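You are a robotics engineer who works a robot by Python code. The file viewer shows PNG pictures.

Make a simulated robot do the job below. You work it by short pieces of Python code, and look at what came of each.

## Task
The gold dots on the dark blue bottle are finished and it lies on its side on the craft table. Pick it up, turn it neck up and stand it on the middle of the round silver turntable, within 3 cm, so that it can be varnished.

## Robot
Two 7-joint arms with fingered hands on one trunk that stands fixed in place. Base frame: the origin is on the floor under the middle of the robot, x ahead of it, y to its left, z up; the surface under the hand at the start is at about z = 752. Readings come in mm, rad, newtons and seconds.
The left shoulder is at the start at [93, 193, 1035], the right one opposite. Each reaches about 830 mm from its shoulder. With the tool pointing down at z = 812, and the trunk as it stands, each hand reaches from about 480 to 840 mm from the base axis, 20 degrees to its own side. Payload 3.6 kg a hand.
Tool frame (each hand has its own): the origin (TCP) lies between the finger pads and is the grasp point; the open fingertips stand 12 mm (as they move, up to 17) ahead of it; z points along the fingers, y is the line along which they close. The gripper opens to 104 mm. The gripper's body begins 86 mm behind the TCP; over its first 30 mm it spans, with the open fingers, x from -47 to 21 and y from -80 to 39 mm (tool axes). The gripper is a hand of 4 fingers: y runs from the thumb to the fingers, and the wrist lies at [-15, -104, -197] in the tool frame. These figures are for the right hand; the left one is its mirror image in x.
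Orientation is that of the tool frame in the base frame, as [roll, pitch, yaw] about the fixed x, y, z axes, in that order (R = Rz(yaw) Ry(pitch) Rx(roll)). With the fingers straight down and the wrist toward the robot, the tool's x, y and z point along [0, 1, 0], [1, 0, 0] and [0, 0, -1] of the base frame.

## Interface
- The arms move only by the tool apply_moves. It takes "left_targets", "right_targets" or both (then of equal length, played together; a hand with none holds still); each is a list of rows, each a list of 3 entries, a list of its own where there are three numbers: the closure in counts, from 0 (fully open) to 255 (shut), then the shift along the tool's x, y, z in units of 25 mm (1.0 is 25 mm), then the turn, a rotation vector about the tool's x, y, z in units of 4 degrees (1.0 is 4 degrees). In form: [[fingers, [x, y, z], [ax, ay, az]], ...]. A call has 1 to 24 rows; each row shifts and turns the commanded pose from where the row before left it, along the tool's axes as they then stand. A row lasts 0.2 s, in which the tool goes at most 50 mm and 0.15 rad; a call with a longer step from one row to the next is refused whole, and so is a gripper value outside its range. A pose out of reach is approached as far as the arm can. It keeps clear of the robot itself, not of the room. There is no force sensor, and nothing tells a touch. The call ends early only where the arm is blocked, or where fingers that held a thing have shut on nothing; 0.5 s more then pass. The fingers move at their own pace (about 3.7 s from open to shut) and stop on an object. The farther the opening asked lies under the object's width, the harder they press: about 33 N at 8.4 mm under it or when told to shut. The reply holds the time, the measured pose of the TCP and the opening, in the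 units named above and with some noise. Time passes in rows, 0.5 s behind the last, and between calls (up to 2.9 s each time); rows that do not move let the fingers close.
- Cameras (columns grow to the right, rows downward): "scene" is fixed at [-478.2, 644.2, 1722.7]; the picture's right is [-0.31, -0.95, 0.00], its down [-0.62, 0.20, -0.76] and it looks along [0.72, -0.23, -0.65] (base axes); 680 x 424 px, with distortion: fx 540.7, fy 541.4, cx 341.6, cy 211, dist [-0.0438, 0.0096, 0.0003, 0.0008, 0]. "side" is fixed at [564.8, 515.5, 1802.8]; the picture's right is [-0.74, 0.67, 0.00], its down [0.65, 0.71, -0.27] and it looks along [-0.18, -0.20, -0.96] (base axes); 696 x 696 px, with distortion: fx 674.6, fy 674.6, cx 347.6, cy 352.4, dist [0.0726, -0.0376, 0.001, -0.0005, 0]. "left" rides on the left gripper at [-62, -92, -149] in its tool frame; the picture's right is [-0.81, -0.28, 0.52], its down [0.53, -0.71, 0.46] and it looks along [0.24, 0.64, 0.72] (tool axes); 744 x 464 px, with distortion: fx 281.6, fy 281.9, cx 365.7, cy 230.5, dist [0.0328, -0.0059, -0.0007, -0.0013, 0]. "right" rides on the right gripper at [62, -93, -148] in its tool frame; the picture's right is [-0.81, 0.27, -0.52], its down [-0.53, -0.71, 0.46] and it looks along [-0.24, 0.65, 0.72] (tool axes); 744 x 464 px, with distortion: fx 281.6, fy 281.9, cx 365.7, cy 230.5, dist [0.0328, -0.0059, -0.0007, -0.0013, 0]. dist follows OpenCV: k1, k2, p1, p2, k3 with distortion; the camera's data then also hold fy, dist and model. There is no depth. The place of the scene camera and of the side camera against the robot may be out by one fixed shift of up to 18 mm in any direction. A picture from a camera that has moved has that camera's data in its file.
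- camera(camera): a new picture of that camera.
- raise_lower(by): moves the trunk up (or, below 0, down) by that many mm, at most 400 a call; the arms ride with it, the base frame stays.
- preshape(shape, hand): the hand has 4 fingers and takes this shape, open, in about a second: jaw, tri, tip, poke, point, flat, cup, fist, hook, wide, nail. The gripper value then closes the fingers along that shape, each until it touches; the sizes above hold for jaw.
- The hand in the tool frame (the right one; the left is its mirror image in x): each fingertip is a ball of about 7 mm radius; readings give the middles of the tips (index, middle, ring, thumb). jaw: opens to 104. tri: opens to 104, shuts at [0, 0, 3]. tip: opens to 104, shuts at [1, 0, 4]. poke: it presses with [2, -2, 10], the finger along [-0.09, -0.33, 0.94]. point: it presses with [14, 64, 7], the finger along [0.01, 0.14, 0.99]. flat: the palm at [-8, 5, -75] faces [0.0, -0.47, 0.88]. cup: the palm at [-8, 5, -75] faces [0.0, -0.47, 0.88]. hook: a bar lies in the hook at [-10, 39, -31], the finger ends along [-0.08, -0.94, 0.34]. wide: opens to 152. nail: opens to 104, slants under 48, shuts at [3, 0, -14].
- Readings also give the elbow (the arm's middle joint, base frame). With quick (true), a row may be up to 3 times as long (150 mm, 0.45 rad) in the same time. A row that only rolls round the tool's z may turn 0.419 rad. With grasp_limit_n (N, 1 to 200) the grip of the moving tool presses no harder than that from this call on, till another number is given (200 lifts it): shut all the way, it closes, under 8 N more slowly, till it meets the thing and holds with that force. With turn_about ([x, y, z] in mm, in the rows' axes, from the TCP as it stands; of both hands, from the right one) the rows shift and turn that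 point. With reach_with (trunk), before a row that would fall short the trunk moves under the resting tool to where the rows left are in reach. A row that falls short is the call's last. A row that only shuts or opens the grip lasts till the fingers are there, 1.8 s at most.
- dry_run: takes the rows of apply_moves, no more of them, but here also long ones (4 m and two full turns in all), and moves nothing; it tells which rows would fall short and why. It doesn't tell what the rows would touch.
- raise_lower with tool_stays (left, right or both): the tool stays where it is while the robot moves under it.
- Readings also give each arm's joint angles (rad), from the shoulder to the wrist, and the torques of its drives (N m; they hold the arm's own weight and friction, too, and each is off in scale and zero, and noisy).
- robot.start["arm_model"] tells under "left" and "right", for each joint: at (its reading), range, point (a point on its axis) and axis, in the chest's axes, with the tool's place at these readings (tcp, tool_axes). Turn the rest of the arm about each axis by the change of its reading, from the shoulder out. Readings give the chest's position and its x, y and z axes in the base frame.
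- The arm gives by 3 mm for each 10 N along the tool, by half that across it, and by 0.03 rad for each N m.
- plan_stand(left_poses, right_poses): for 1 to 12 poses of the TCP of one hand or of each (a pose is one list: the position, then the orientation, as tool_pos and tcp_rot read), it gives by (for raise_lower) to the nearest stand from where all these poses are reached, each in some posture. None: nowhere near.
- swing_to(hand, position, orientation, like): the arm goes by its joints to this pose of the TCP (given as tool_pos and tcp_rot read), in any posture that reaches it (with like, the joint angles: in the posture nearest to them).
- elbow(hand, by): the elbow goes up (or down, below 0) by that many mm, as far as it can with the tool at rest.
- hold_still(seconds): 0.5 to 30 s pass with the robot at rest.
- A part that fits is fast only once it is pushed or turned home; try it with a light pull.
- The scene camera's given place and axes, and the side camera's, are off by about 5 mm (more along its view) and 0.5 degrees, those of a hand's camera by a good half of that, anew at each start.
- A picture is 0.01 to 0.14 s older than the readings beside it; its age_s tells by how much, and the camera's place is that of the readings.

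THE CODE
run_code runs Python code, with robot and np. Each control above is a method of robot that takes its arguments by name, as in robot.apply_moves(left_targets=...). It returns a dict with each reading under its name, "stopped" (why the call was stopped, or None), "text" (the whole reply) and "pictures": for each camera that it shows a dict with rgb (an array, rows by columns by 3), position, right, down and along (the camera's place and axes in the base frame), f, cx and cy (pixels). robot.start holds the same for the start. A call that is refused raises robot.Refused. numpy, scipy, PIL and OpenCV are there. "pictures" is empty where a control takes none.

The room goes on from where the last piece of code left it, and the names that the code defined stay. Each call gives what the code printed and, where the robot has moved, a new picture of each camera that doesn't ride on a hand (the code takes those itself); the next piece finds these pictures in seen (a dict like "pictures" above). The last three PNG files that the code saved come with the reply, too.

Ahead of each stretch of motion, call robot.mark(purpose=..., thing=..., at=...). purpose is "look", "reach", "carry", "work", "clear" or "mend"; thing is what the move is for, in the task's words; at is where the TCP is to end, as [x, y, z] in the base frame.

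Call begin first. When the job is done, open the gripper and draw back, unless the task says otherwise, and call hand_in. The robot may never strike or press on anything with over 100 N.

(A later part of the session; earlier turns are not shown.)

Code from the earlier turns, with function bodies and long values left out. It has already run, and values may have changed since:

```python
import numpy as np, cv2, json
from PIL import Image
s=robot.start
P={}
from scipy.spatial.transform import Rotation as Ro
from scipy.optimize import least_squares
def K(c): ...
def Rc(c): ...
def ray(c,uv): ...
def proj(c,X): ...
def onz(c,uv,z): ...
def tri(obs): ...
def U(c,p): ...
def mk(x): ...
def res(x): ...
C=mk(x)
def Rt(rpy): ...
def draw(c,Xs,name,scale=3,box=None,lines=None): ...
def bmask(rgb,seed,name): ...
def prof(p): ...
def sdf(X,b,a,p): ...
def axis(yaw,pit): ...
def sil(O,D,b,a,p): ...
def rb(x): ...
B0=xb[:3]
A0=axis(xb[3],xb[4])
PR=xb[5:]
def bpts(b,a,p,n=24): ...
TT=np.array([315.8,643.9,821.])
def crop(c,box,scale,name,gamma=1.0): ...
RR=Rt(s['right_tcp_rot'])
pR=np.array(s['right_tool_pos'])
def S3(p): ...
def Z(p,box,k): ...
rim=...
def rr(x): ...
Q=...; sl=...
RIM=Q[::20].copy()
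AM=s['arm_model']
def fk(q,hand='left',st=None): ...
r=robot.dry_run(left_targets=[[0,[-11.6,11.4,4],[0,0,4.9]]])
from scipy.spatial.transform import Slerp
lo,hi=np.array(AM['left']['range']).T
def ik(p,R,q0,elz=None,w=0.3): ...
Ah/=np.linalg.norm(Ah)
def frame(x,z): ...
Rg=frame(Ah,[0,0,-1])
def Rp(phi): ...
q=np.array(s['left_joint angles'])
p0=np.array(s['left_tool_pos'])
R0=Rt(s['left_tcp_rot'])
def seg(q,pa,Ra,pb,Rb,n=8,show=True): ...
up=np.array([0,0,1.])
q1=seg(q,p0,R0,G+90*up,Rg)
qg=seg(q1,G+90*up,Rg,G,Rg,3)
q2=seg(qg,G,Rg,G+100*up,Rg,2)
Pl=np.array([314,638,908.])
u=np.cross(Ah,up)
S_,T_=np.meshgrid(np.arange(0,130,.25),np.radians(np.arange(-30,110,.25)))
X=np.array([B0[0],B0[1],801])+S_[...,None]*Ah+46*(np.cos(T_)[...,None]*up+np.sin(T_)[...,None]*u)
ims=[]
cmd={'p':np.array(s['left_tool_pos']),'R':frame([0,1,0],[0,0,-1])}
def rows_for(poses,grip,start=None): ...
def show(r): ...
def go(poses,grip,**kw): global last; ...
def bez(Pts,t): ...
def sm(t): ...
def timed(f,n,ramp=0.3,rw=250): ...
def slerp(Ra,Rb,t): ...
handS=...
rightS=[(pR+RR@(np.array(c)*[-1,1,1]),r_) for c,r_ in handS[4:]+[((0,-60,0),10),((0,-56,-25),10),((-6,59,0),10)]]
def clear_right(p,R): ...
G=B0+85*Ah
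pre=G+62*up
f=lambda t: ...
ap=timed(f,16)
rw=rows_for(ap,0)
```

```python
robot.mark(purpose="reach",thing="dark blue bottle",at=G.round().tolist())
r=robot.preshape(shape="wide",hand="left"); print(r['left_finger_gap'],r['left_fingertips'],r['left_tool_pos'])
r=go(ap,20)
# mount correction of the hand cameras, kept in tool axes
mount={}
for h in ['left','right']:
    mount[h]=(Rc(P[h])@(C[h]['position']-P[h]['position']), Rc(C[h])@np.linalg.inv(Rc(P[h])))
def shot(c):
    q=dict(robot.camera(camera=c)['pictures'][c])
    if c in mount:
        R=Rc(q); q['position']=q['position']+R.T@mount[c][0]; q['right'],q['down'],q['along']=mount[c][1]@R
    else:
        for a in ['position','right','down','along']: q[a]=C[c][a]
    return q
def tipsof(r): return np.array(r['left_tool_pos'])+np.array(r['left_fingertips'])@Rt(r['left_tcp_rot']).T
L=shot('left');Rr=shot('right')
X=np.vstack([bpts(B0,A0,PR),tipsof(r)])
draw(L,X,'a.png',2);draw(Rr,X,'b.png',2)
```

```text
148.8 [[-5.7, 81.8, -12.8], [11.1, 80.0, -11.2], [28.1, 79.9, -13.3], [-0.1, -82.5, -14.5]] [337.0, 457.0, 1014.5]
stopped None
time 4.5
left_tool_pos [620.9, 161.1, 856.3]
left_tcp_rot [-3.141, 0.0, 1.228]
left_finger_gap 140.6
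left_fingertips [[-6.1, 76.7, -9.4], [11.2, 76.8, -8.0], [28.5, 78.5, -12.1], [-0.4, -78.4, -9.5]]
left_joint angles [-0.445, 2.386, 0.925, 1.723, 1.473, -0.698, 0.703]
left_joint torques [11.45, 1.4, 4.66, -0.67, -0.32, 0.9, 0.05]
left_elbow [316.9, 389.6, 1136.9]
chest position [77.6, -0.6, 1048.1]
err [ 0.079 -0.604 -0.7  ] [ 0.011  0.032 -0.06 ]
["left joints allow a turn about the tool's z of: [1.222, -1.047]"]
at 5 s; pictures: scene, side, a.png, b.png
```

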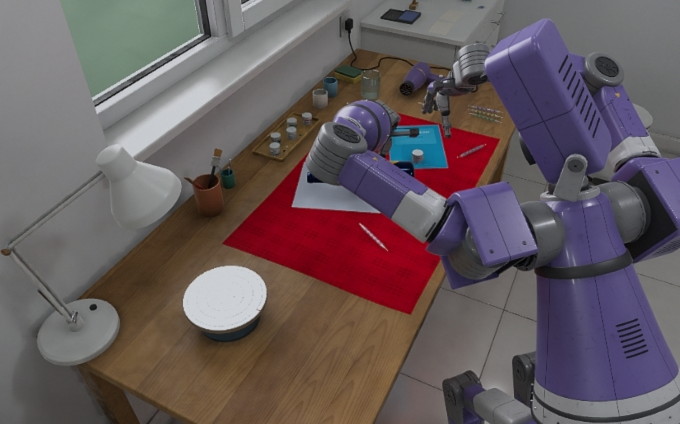

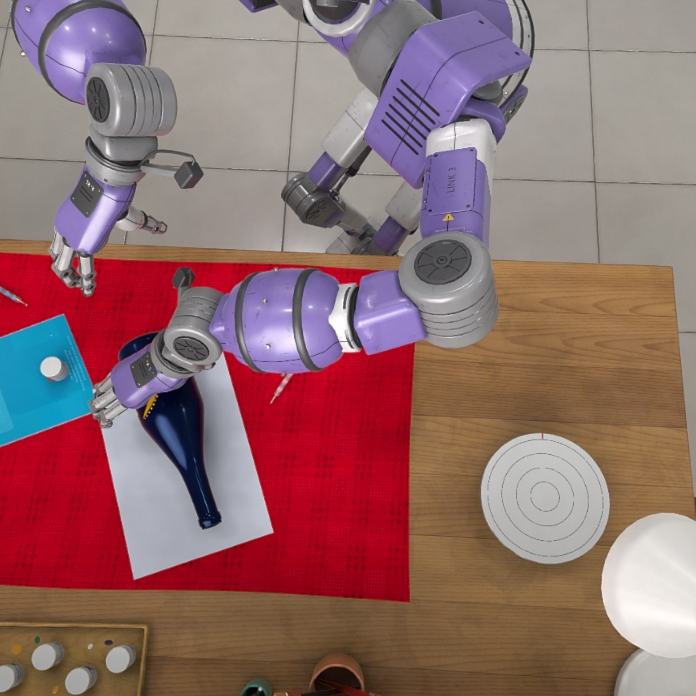

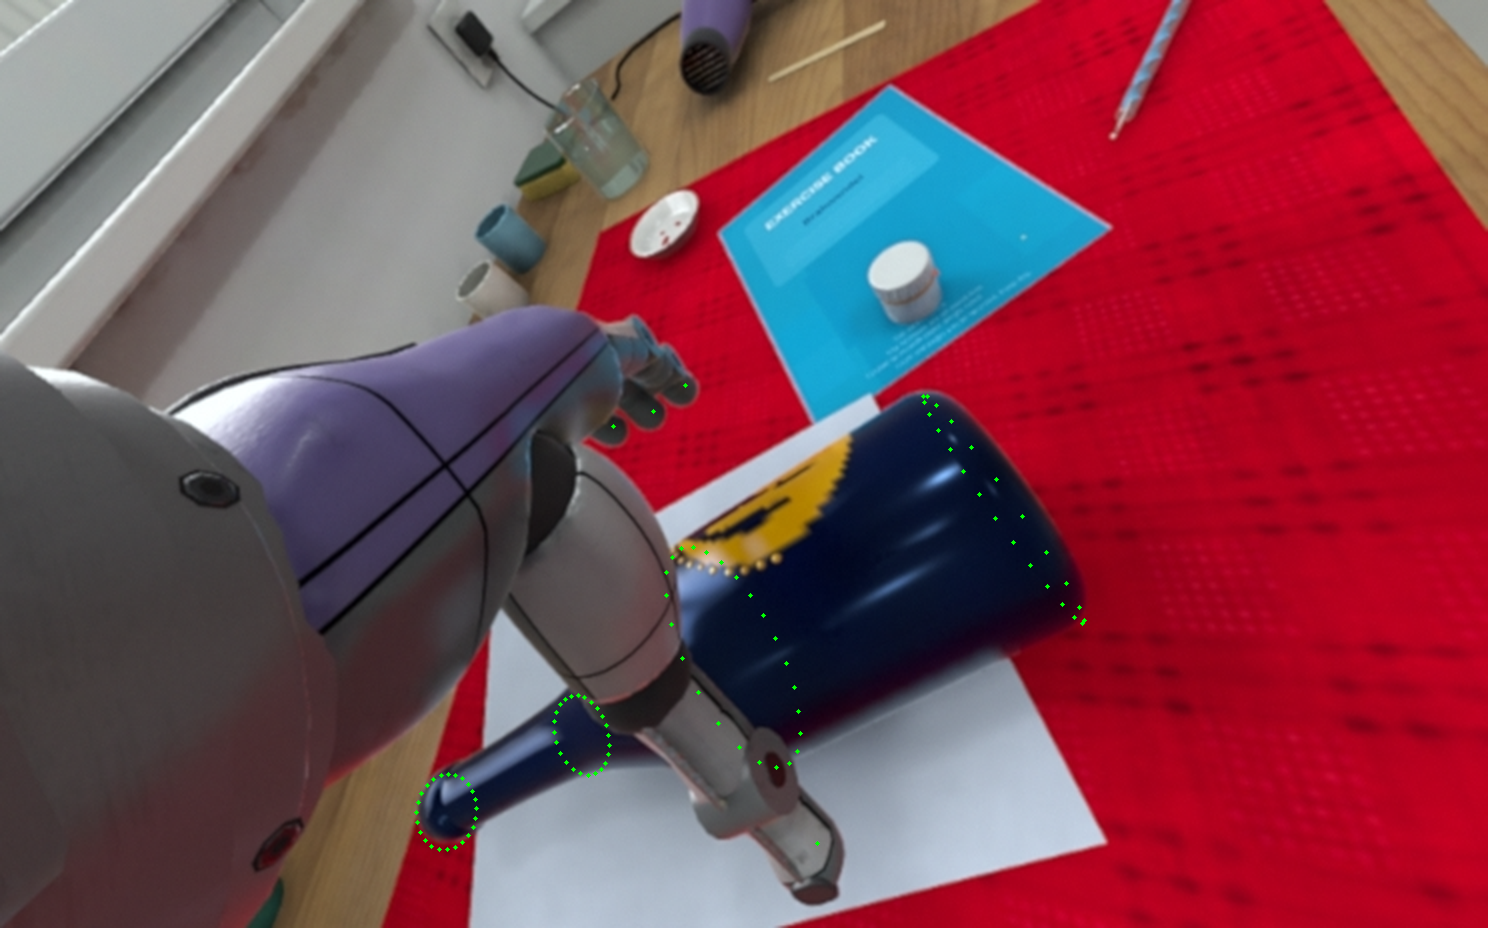

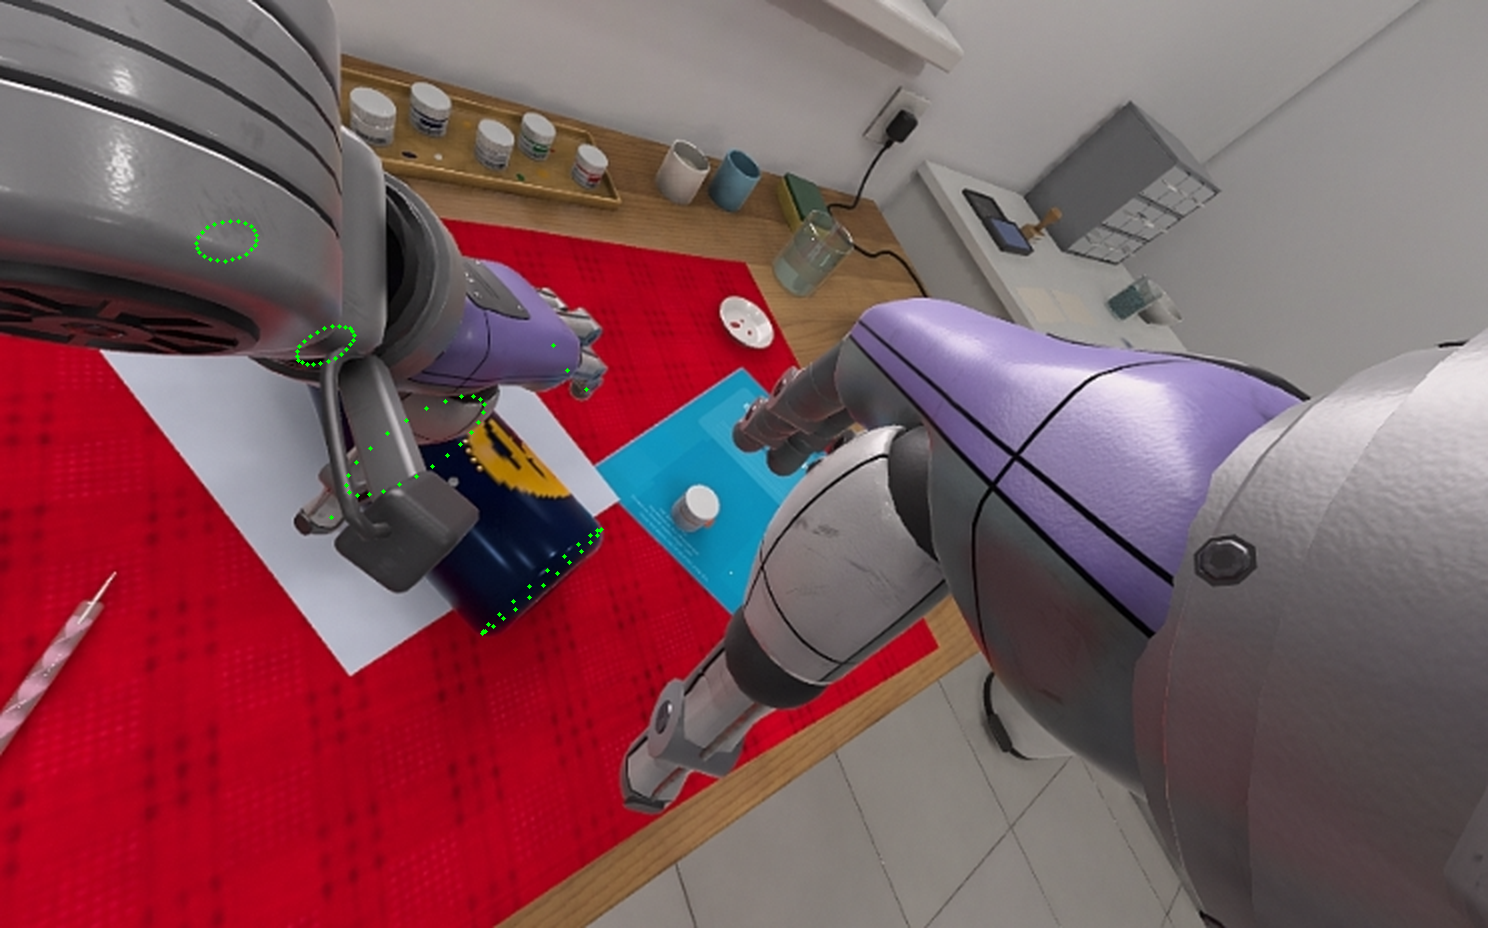

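```python
G2=G+np.array([0,0,0.])-1.0*Ah+1.0*Rg[:,1]
f=lambda t:(pre+(G2-pre)*t,Rg)
dn=timed(f,5,0.4)
robot.mark(purpose="reach",thing="dark blue bottle",at=G2.round().tolist())
r=go(dn+[dn[-1]],[20,20,25,35,45,255])
L=shot('left');Rr=shot('right')
X=np.vstack([bpts(B0,A0,PR),tipsof(r)])
draw(L,X,'a.png',2);draw(Rr,X,'b.png',5,(130,120,350,340)); draw(shot('side'),X,'c.png',5,(80,300,260,550))
```

```text
stopped None
time 7.8
left_tool_pos [621.2, 159.4, 795.9]
left_tcp_rot [-3.141, 0.002, 1.228]
left_finger_gap 91.3
left_fingertips [[-4.7, 55.6, 3.6], [10.8, 53.8, 4.7], [28.3, 54.3, 0.5], [-2.2, -51.0, 3.9]]
left_joint angles [-0.555, 2.412, 0.874, 1.716, 1.3, -0.595, 0.841]
left_joint torques [10.53, 1.0, 4.2, -0.7, -0.26, 0.68, -0.02]
left_elbow [330.4, 385.8, 1110.8]
chest position [77.4, -0.5, 1048.1]
err [-0.228 -1.027  0.9  ] [-0.097  0.07  -0.06 ]
["left joints allow a turn about the tool's z of: [0.175, -1.047]"]
at 8 s; pictures: scene, side, a.png, b.png, c.png
```

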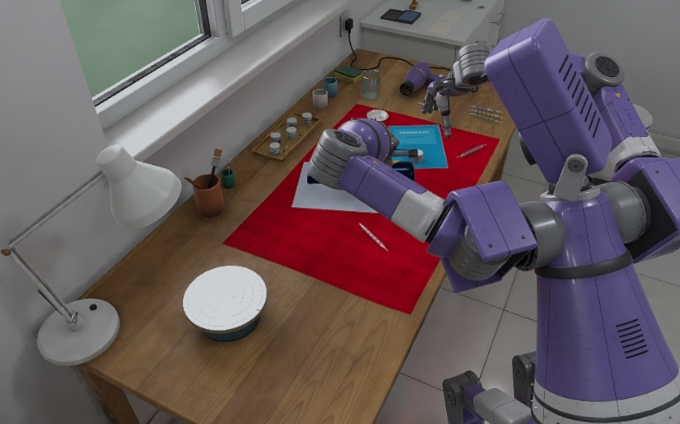

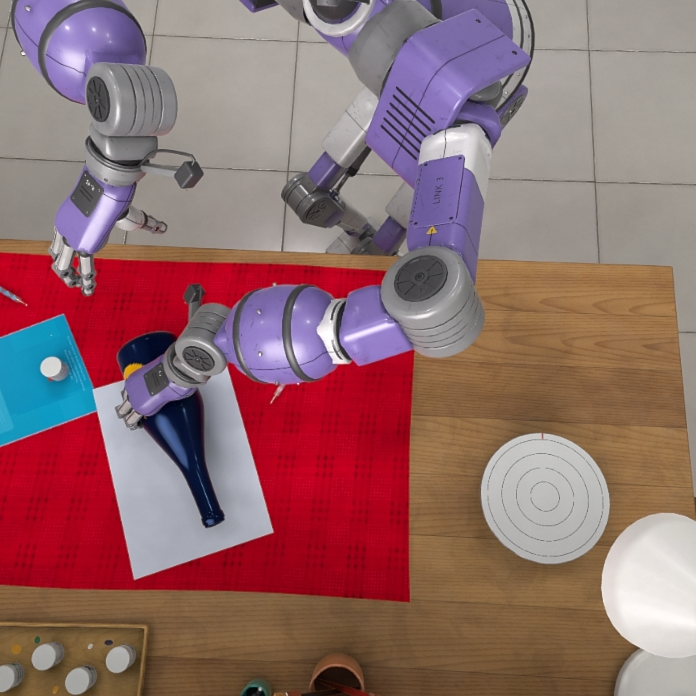

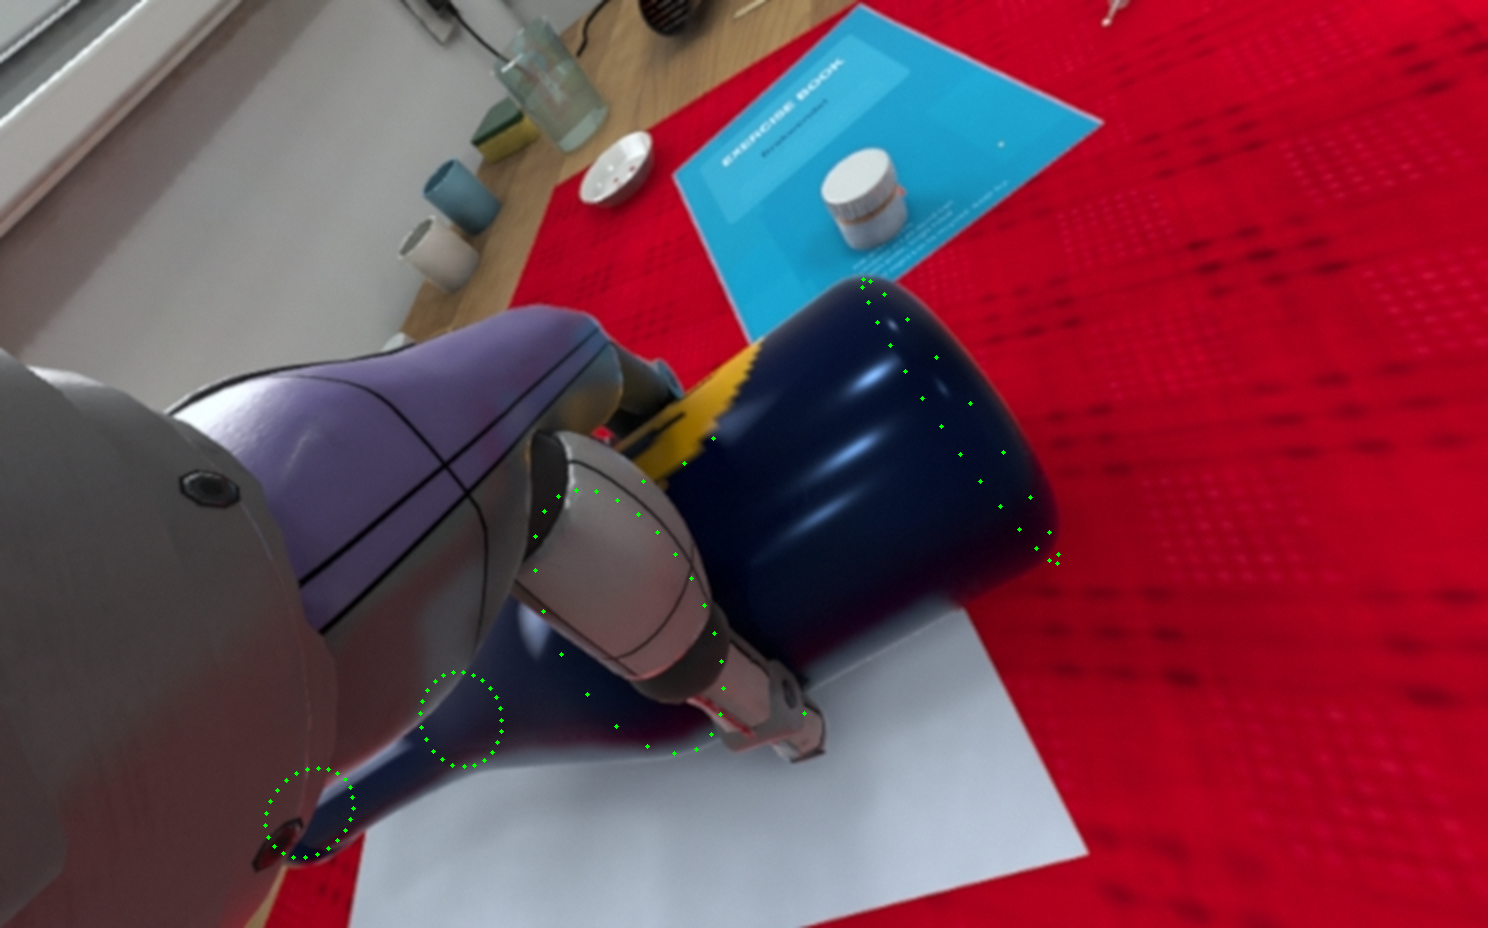

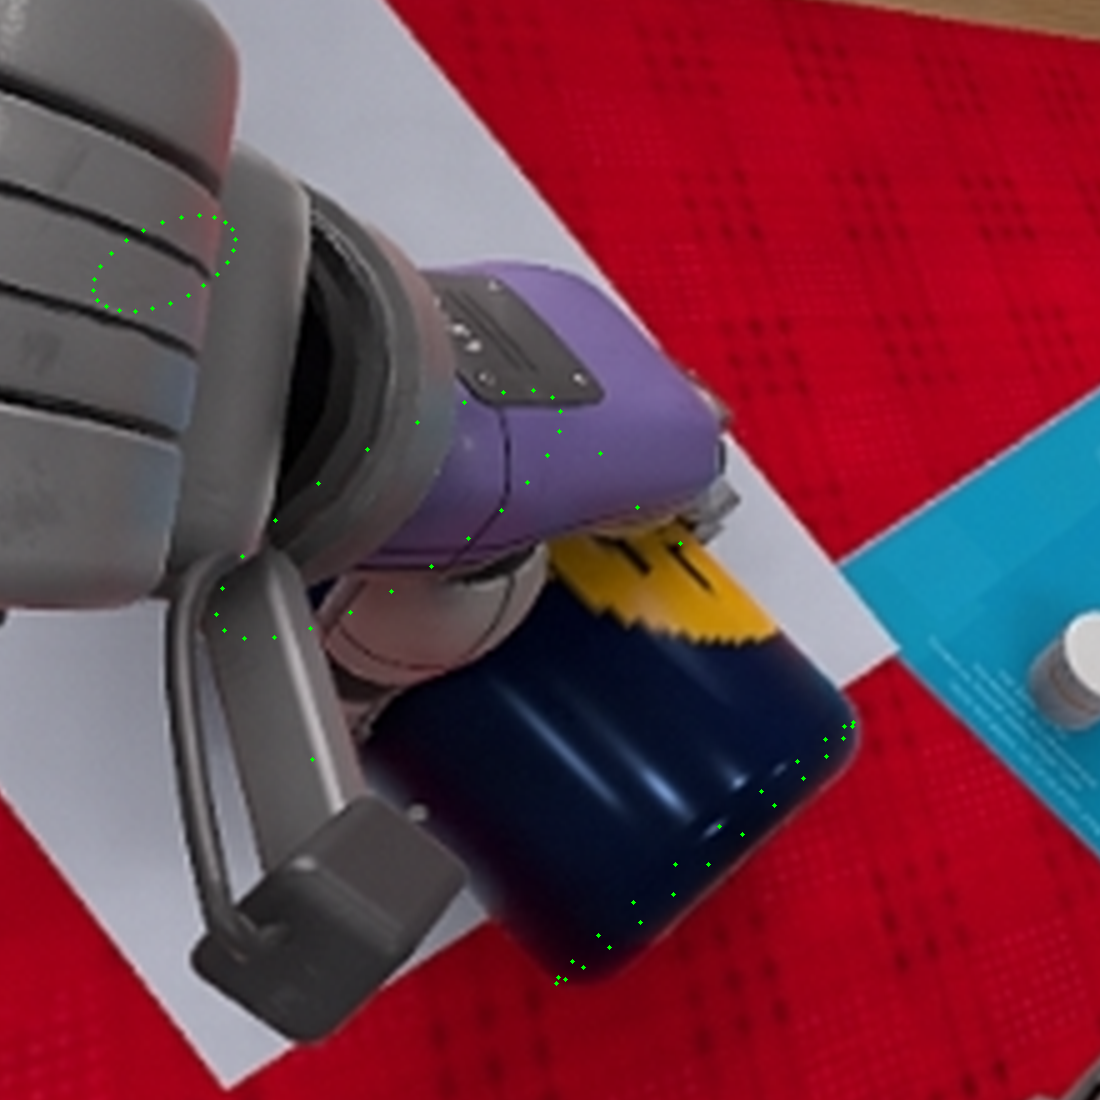

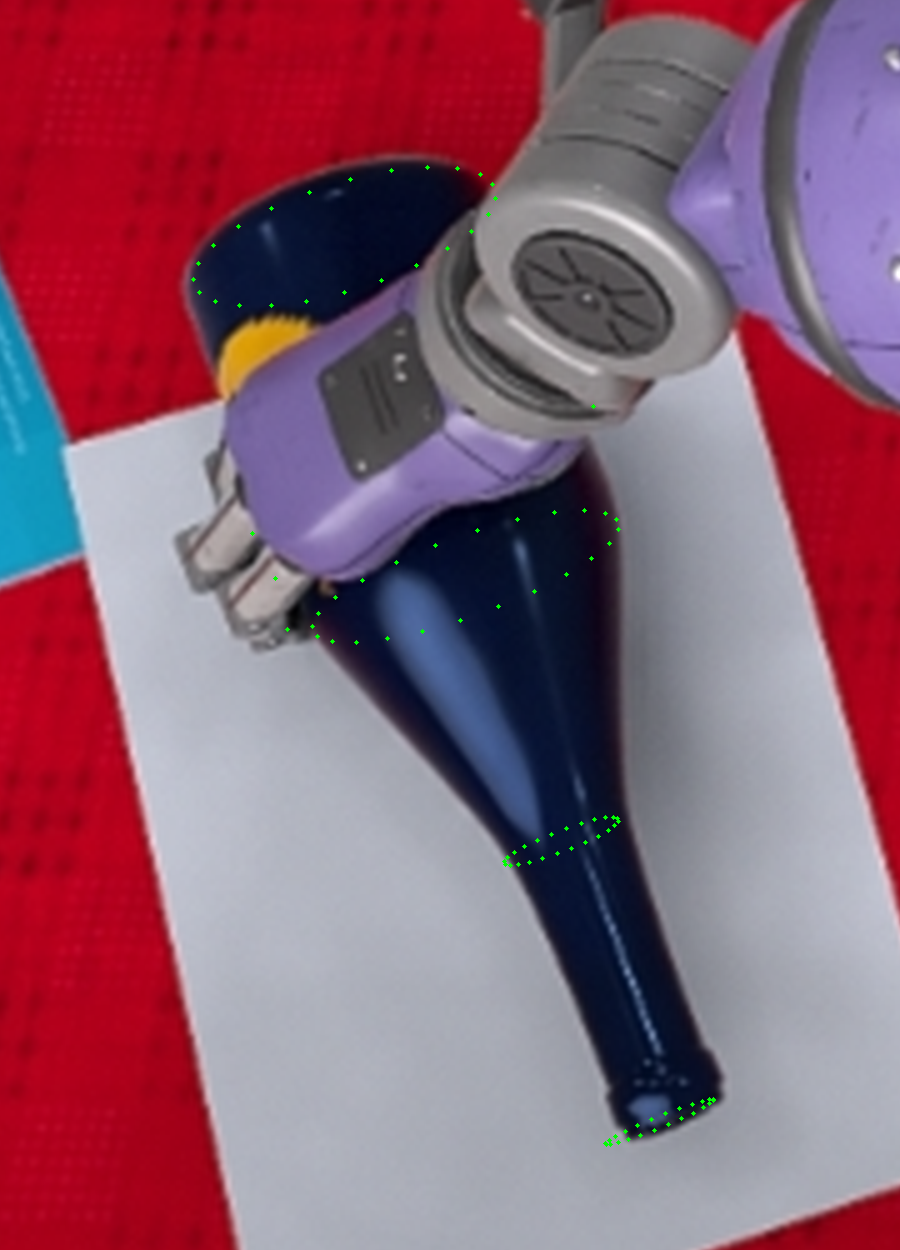

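```python
Lg=L; rg=r
robot.mark(purpose="carry",thing="dark blue bottle",at=[314,638,908])
lift=G2+np.array([0,4,50.])
lf=timed(lambda t:(bez([G2,G2+30*up,lift],t),Rg),5,0.45)
r=go(lf,255)
def to_tool(r,b,a): R=Rt(r['left_tcp_rot']); return R.T@(b-np.array(r['left_tool_pos'])),R.T@a
def to_base(r,b,a): R=Rt(r['left_tcp_rot']); return R@b+np.array(r['left_tool_pos']),R@a
bt,at=to_tool(rg,np.array([593.6,79.2,801.5]),axis(np.radians(71.6),0))
L=shot('left');Rr=shot('right')
X=np.vstack([bpts(*to_base(r,bt,at),PR),tipsof(r)])
draw(L,X,'a.png',2);draw(shot('scene'),X,'b.png',6,(280,100,450,230)); draw(shot('side'),X,'c.png',5,(80,300,260,550))
```

```text
stopped None
time 9.1
left_tool_pos [621.7, 164.9, 841.8]
left_tcp_rot [-3.139, 0.002, 1.228]
left_finger_gap 91.2
left_fingertips [[-4.7, 55.2, 2.6], [11.0, 52.8, 4.4], [27.3, 53.8, 1.1], [-0.3, -51.4, 3.5]]
left_joint angles [-0.454, 2.393, 0.895, 1.724, 1.452, -0.663, 0.724]
left_joint torques [13.74, 1.18, 6.39, -2.1, -0.4, 1.38, -0.05]
left_elbow [318.5, 390.2, 1133.8]
chest position [78.0, -0.3, 1048.0]
err [ 0.272  0.473 -3.2  ] [-0.058  0.178 -0.06 ]
["left joints allow a turn about the tool's z of: [1.222, -1.047]"]
at 9 s; pictures: scene, side, a.png, b.png, c.png
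```

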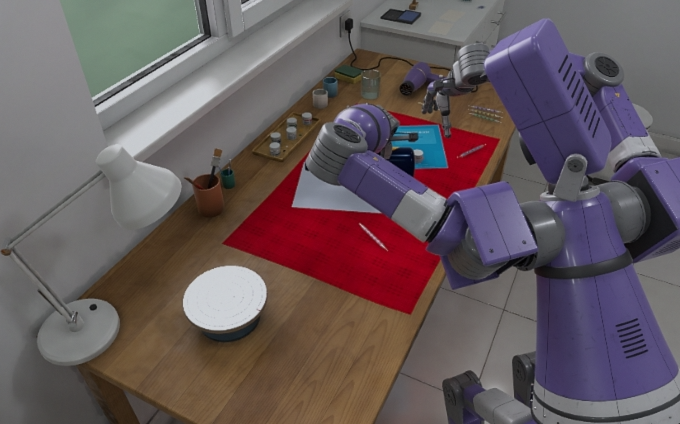

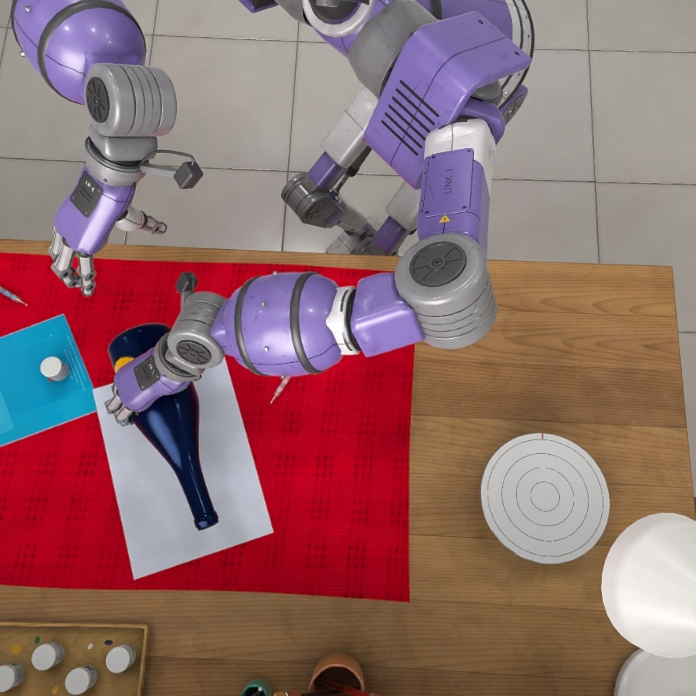

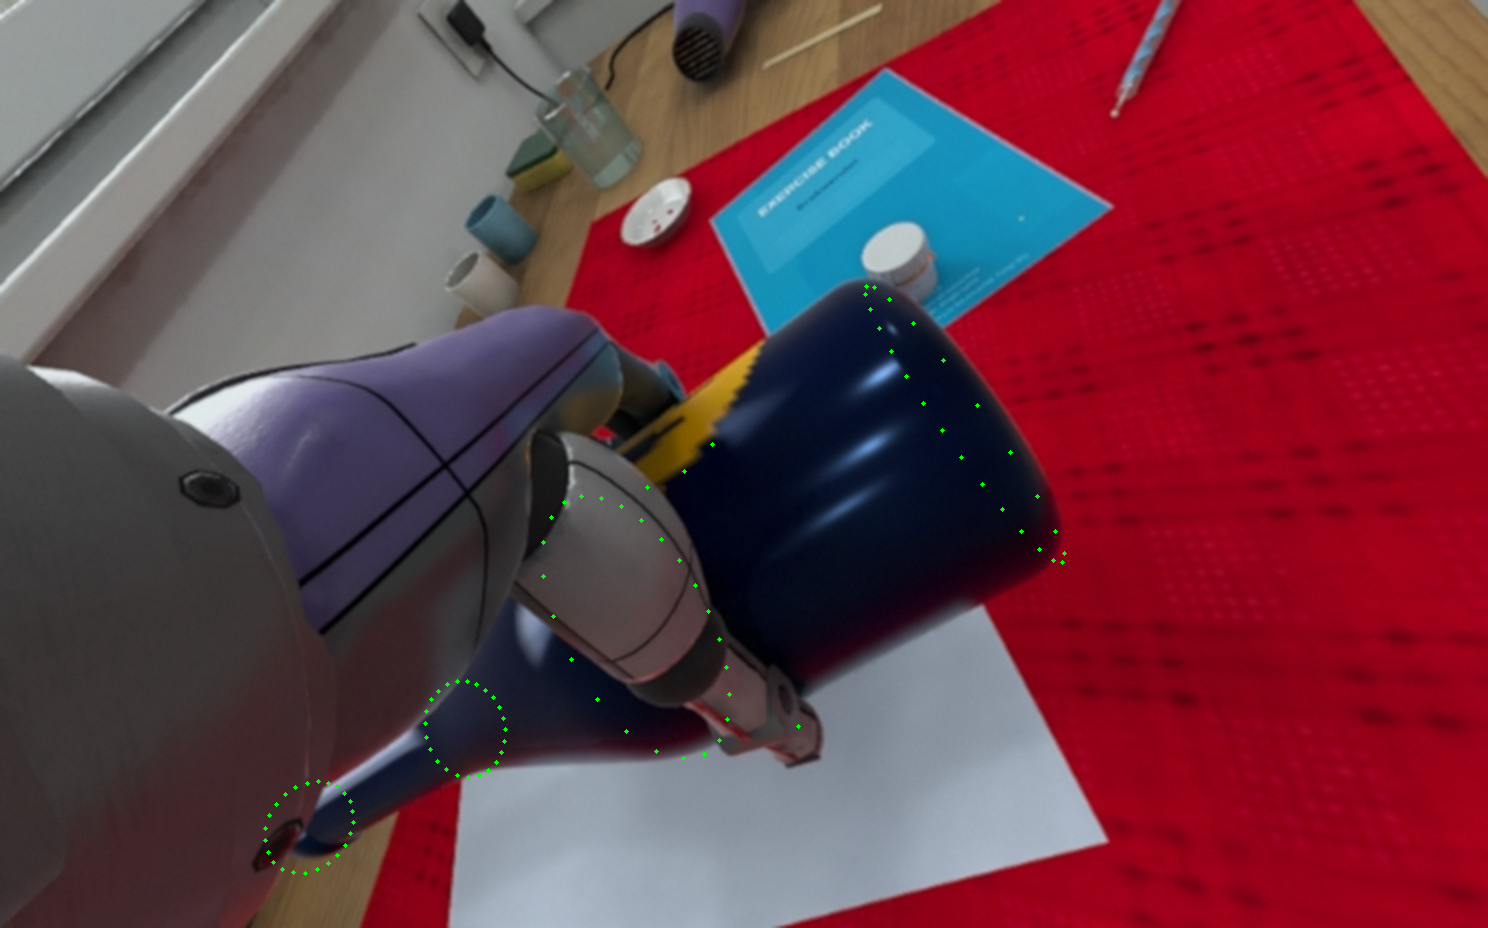

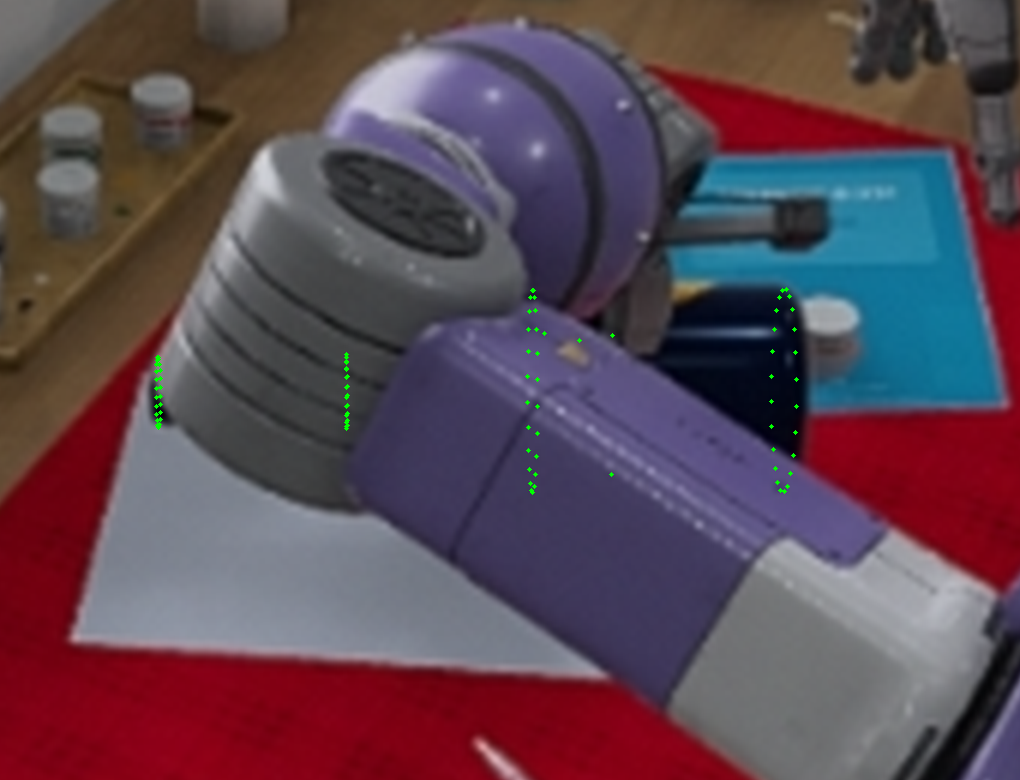

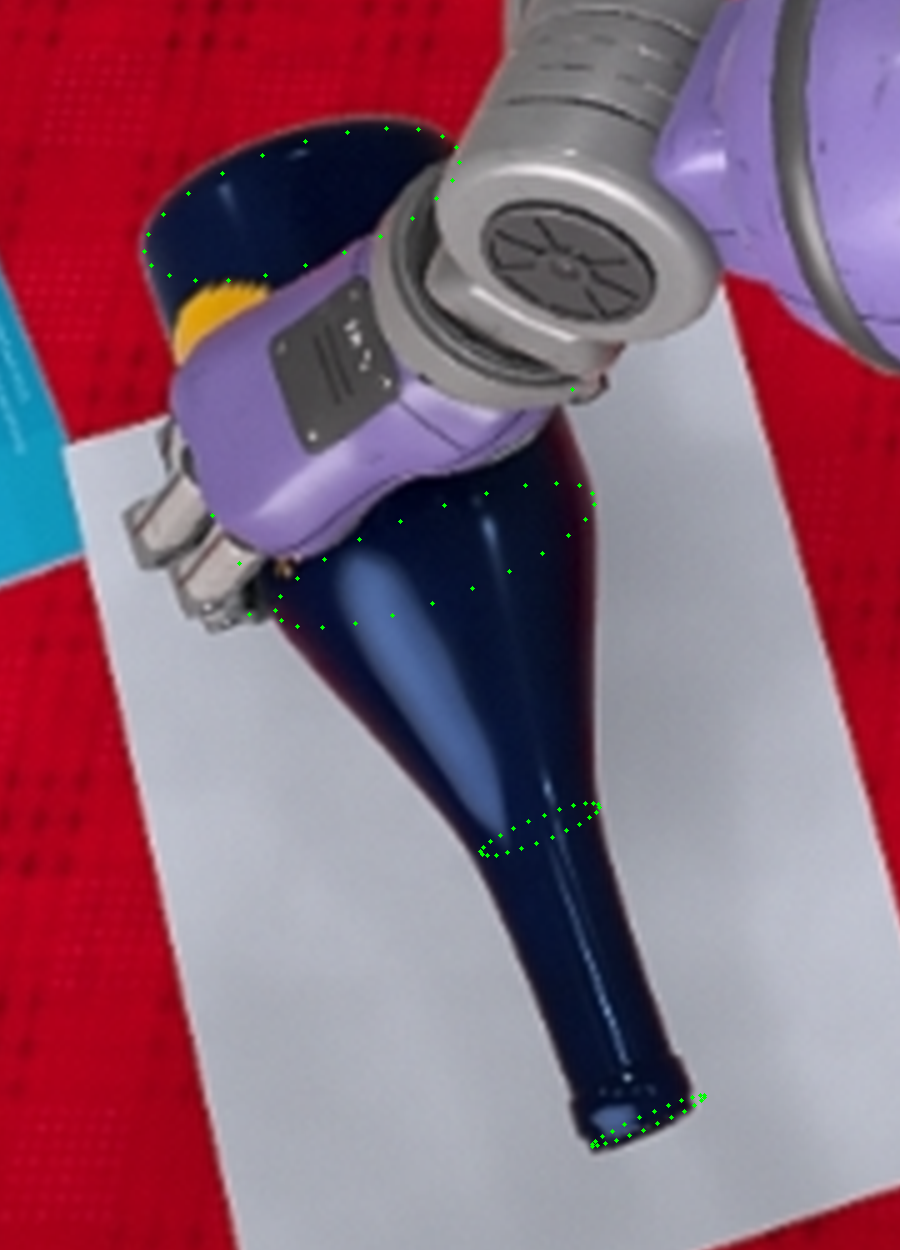

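```python
bt,at=to_tool(rg,np.array([593.6,79.2,801.5]),axis(np.radians(71.0),0))
print(bt,at)
def carry(phi,end=np.array([326,618,935.])):
    return lambda t:(bez([lift,lift+[-5,60,85],[520,510,950],end],t),slerp(Rg,Rp(phi),sm(t/0.9)))
def report(path,q):
    for p,R in path:
        q,e,pp=ik(p,R,q); X=bpts(p+R@bt,R@at,PR)
        dl=sdf(RIM,p+R@bt,R@at,PR).min()
        print(p.round(),'minz',round(X[:,2].min()-5),'dTT',round(np.linalg.norm(X[:,:2]-TT[:2],axis=1).min()),'lamp',round(dl),'right',round(clear_right(p,R)),q.round(2),round(e,1),pp[3].round())
    return q
for phi in [95,105]:
    cp=timed(carry(phi),22,0.3)
    if phi==105: report(cp,np.array(r['left_joint angles']))
    rw=rows_for(cp,255);print(phi,max(np.linalg.norm(x[1])*25 for x in rw),max(np.linalg.norm(x[2])*4 for x in rw))
    R=Rp(phi);Pl=np.array([314,645,908.])
    print(robot.dry_run(left_targets=rows_for(cp[1::2]+[(Pl,R),(Pl-60*R[:,2]+10*R[:,1],R),(Pl-120*R[:,2]+60*R[:,1],R)],255))['text'])
```

```text
[-84.822   0.96   -5.431] [ 1.    -0.011 -0.002]
95 42.31665144954165 8.172252888345914
every row is in reach
left fingertips at the last pose, as now bent (base frame): [[438.0, 539.0, 902.0], [436.0, 540.0, 918.0], [438.0, 537.0, 934.0], [333.0, 531.0, 907.0]]
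[621. 167. 848.] minz 802 dTT 453 lamp 489 right 52 [-0.44  2.39  0.9   1.72  1.47 -0.67  0.71] 0.0 [ 315.  390. 1135.]
[620. 174. 856.] minz 810 dTT 447 lamp 479 right 56 [-0.42  2.37  0.9   1.73  1.48 -0.69  0.68] 0.0 [ 310.  393. 1138.]
[618. 185. 866.] minz 817 dTT 437 lamp 461 right 61 [-0.39  2.36  0.89  1.74  1.49 -0.73  0.67] 0.0 [ 304.  397. 1143.]
[614. 202. 877.] minz 824 dTT 421 lamp 435 right 65 [-0.34  2.35  0.87  1.75  1.47 -0.79  0.66] 0.0 [ 298.  399. 1151.]
[608. 222. 887.] minz 828 dTT 402 lamp 405 right 62 [-0.29  2.35  0.84  1.78  1.44 -0.87  0.68] 0.0 [ 291.  400. 1161.]
[600. 246. 897.] minz 830 dTT 379 lamp 371 right 52 [-0.23  2.35  0.81  1.81  1.38 -0.96  0.7 ] 0.0 [ 284.  400. 1171.]
[590. 274. 906.] minz 832 dTT 353 lamp 335 right 44 [-0.18  2.36  0.76  1.86  1.31 -1.06  0.73] 0.0 [ 278.  398. 1182.]
[579. 302. 914.] minz 832 dTT 329 lamp 303 right 40 [-0.13  2.37  0.7   1.9   1.24 -1.16  0.76] 0.0 [ 273.  396. 1191.]
[566. 330. 920.] minz 833 dTT 306 lamp 276 right 41 [-0.1   2.38  0.64  1.95  1.16 -1.25  0.79] 0.0 [ 269.  395. 1197.]
[552. 358. 925.] minz 834 dTT 284 lamp 252 right 48 [-0.07  2.39  0.57  1.99  1.08 -1.34  0.82] 0.0 [ 266.  393. 1202.]
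[537. 387. 929.] minz 836 dTT 262 lamp 232 right 62 [-0.05  2.4   0.5   2.04  1.   -1.43  0.85] 0.0 [ 264.  393. 1204.]
[520. 416. 933.] minz 839 dTT 241 lamp 214 right 82 [-0.04  2.4   0.41  2.08  0.91 -1.51  0.88] 0.0 [ 262.  394. 1205.]
[502. 445. 936.] minz 842 dTT 219 lamp 197 right 108 [-0.03  2.39  0.32  2.12  0.82 -1.59  0.91] 0.0 [ 259.  398. 1204.]
[480. 476. 938.] minz 846 dTT 189 lamp 180 right 138 [-0.01  2.38  0.21  2.16  0.72 -1.66  0.94] 0.0 [ 254.  404. 1201.]
[456. 507. 939.] minz 850 dTT 152 lamp 159 right 171 [ 0.01  2.36  0.08  2.19  0.61 -1.71  0.97] 0.0 [ 246.  412. 1198.]
[427. 539. 940.] minz 853 dTT 111 lamp 134 right 207 [ 0.06  2.33 -0.08  2.23  0.51 -1.75  1.01] 0.0 [ 233.  421. 1197.]
[400. 565. 939.] minz 854 dTT 73 lamp 107 right 237 [ 0.13  2.31 -0.24  2.26  0.42 -1.74  1.05] 0.0 [ 216.  428. 1200.]
[374. 586. 938.] minz 853 dTT 42 lamp 84 right 261 [ 0.21  2.31 -0.4   2.29  0.35 -1.71  1.11] 0.0 [ 200.  431. 1207.]
[354. 601. 937.] minz 852 dTT 17 lamp 68 right 280 [ 0.26  2.32 -0.52  2.31  0.29 -1.67  1.15] 0.0 [ 189.  431. 1213.]
[339. 611. 936.] minz 851 dTT 0 lamp 60 right 293 [ 0.29  2.33 -0.61  2.33  0.25 -1.65  1.19] 0.0 [ 182.  431. 1217.]
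[329. 616. 935.] minz 850 dTT 10 lamp 56 right 301 [ 0.31  2.33 -0.66  2.33  0.22 -1.64  1.22] 0.0 [ 178.  431. 1220.]
[326. 618. 935.] minz 850 dTT 12 lamp 55 right 304 [ 0.32  2.33 -0.68  2.34  0.21 -1.64  1.23] 0.0 [ 177.  431. 1220.]
105 42.43057386405577 8.34626136318466
every row is in reach
left fingertips at the last pose, as now bent (base frame): [[455.0, 562.0, 902.0], [453.0, 563.0, 918.0], [455.0, 560.0, 934.0], [352.0, 536.0, 907.0]]
at 9 s; pictures: scene, side
```

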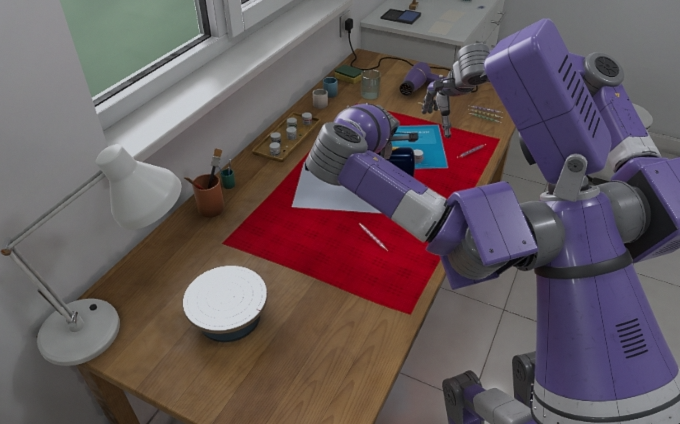

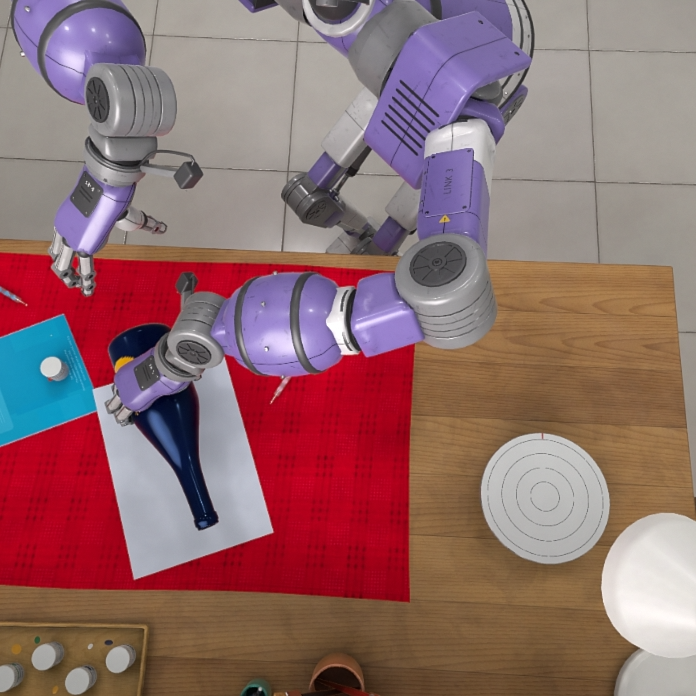

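```python
phi=100; end=np.array([324,622,933.])
cp=timed(lambda t:(bez([lift,lift+[-5,70,85],[520,515,950],end],t),slerp(Rg,Rp(phi),sm(t/0.96))),24,0.3)
cl=min(sdf(RIM,p+R@bt,R@at,PR).min() for p,R in cp); cr=min(clear_right(p,R) for p,R in cp)
d=robot.dry_run(left_targets=rows_for(cp,255))['text']; print(cl,cr,d)
assert cl>40 and cr>35 and d.startswith('every row')
robot.mark(purpose="carry",thing="dark blue bottle",at=[314,644,907])
r=go(cp,255)
L=shot('left');Sc=shot('scene');Sd=shot('side')
tt_=np.linspace(0,2*np.pi,36); TR=TT+np.c_[89.5*np.cos(tt_),89.5*np.sin(tt_),0*tt_]
X=np.vstack([bpts(*to_base(r,bt,at),PR),tipsof(r),TR,TT])
draw(L,X,'a.png',2);draw(Sc,X,'b.png',5,(100,130,380,360)); draw(Sd,X,'c.png',4,(420,350,696,640))
```

```text
51.43465661463414 51.60699950911864 every row is in reach
left fingertips at the last pose, as now bent (base frame): [[378.0, 635.0, 928.0], [375.0, 636.0, 944.0], [377.0, 633.0, 960.0], [273.0, 618.0, 933.0]]
stopped None
time 14.2
left_tool_pos [324.4, 623.2, 931.9]
left_tcp_rot [2.047, -1.566, 2.838]
left_finger_gap 91.4
left_fingertips [[-5.6, 53.3, 3.8], [10.1, 53.1, 5.4], [26.8, 53.1, 0.9], [-0.1, -51.8, 3.6]]
left_joint angles [0.569, 2.208, -0.855, 2.354, -0.012, -1.607, 1.075]
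left_joint torques [5.37, 10.42, 3.07, -1.5, -1.2, -2.77, -0.2]
left_elbow [124.8, 457.0, 1201.4]
chest position [77.8, 1.1, 1046.0]
err [ 0.4  1.2 -1.1] [-0.082 -0.262 -0.11 ]
["left joints allow a turn about the tool's z of: [4.014, -0.524]"]
at 14 s; pictures: scene, side, a.png, b.png, c.png
```

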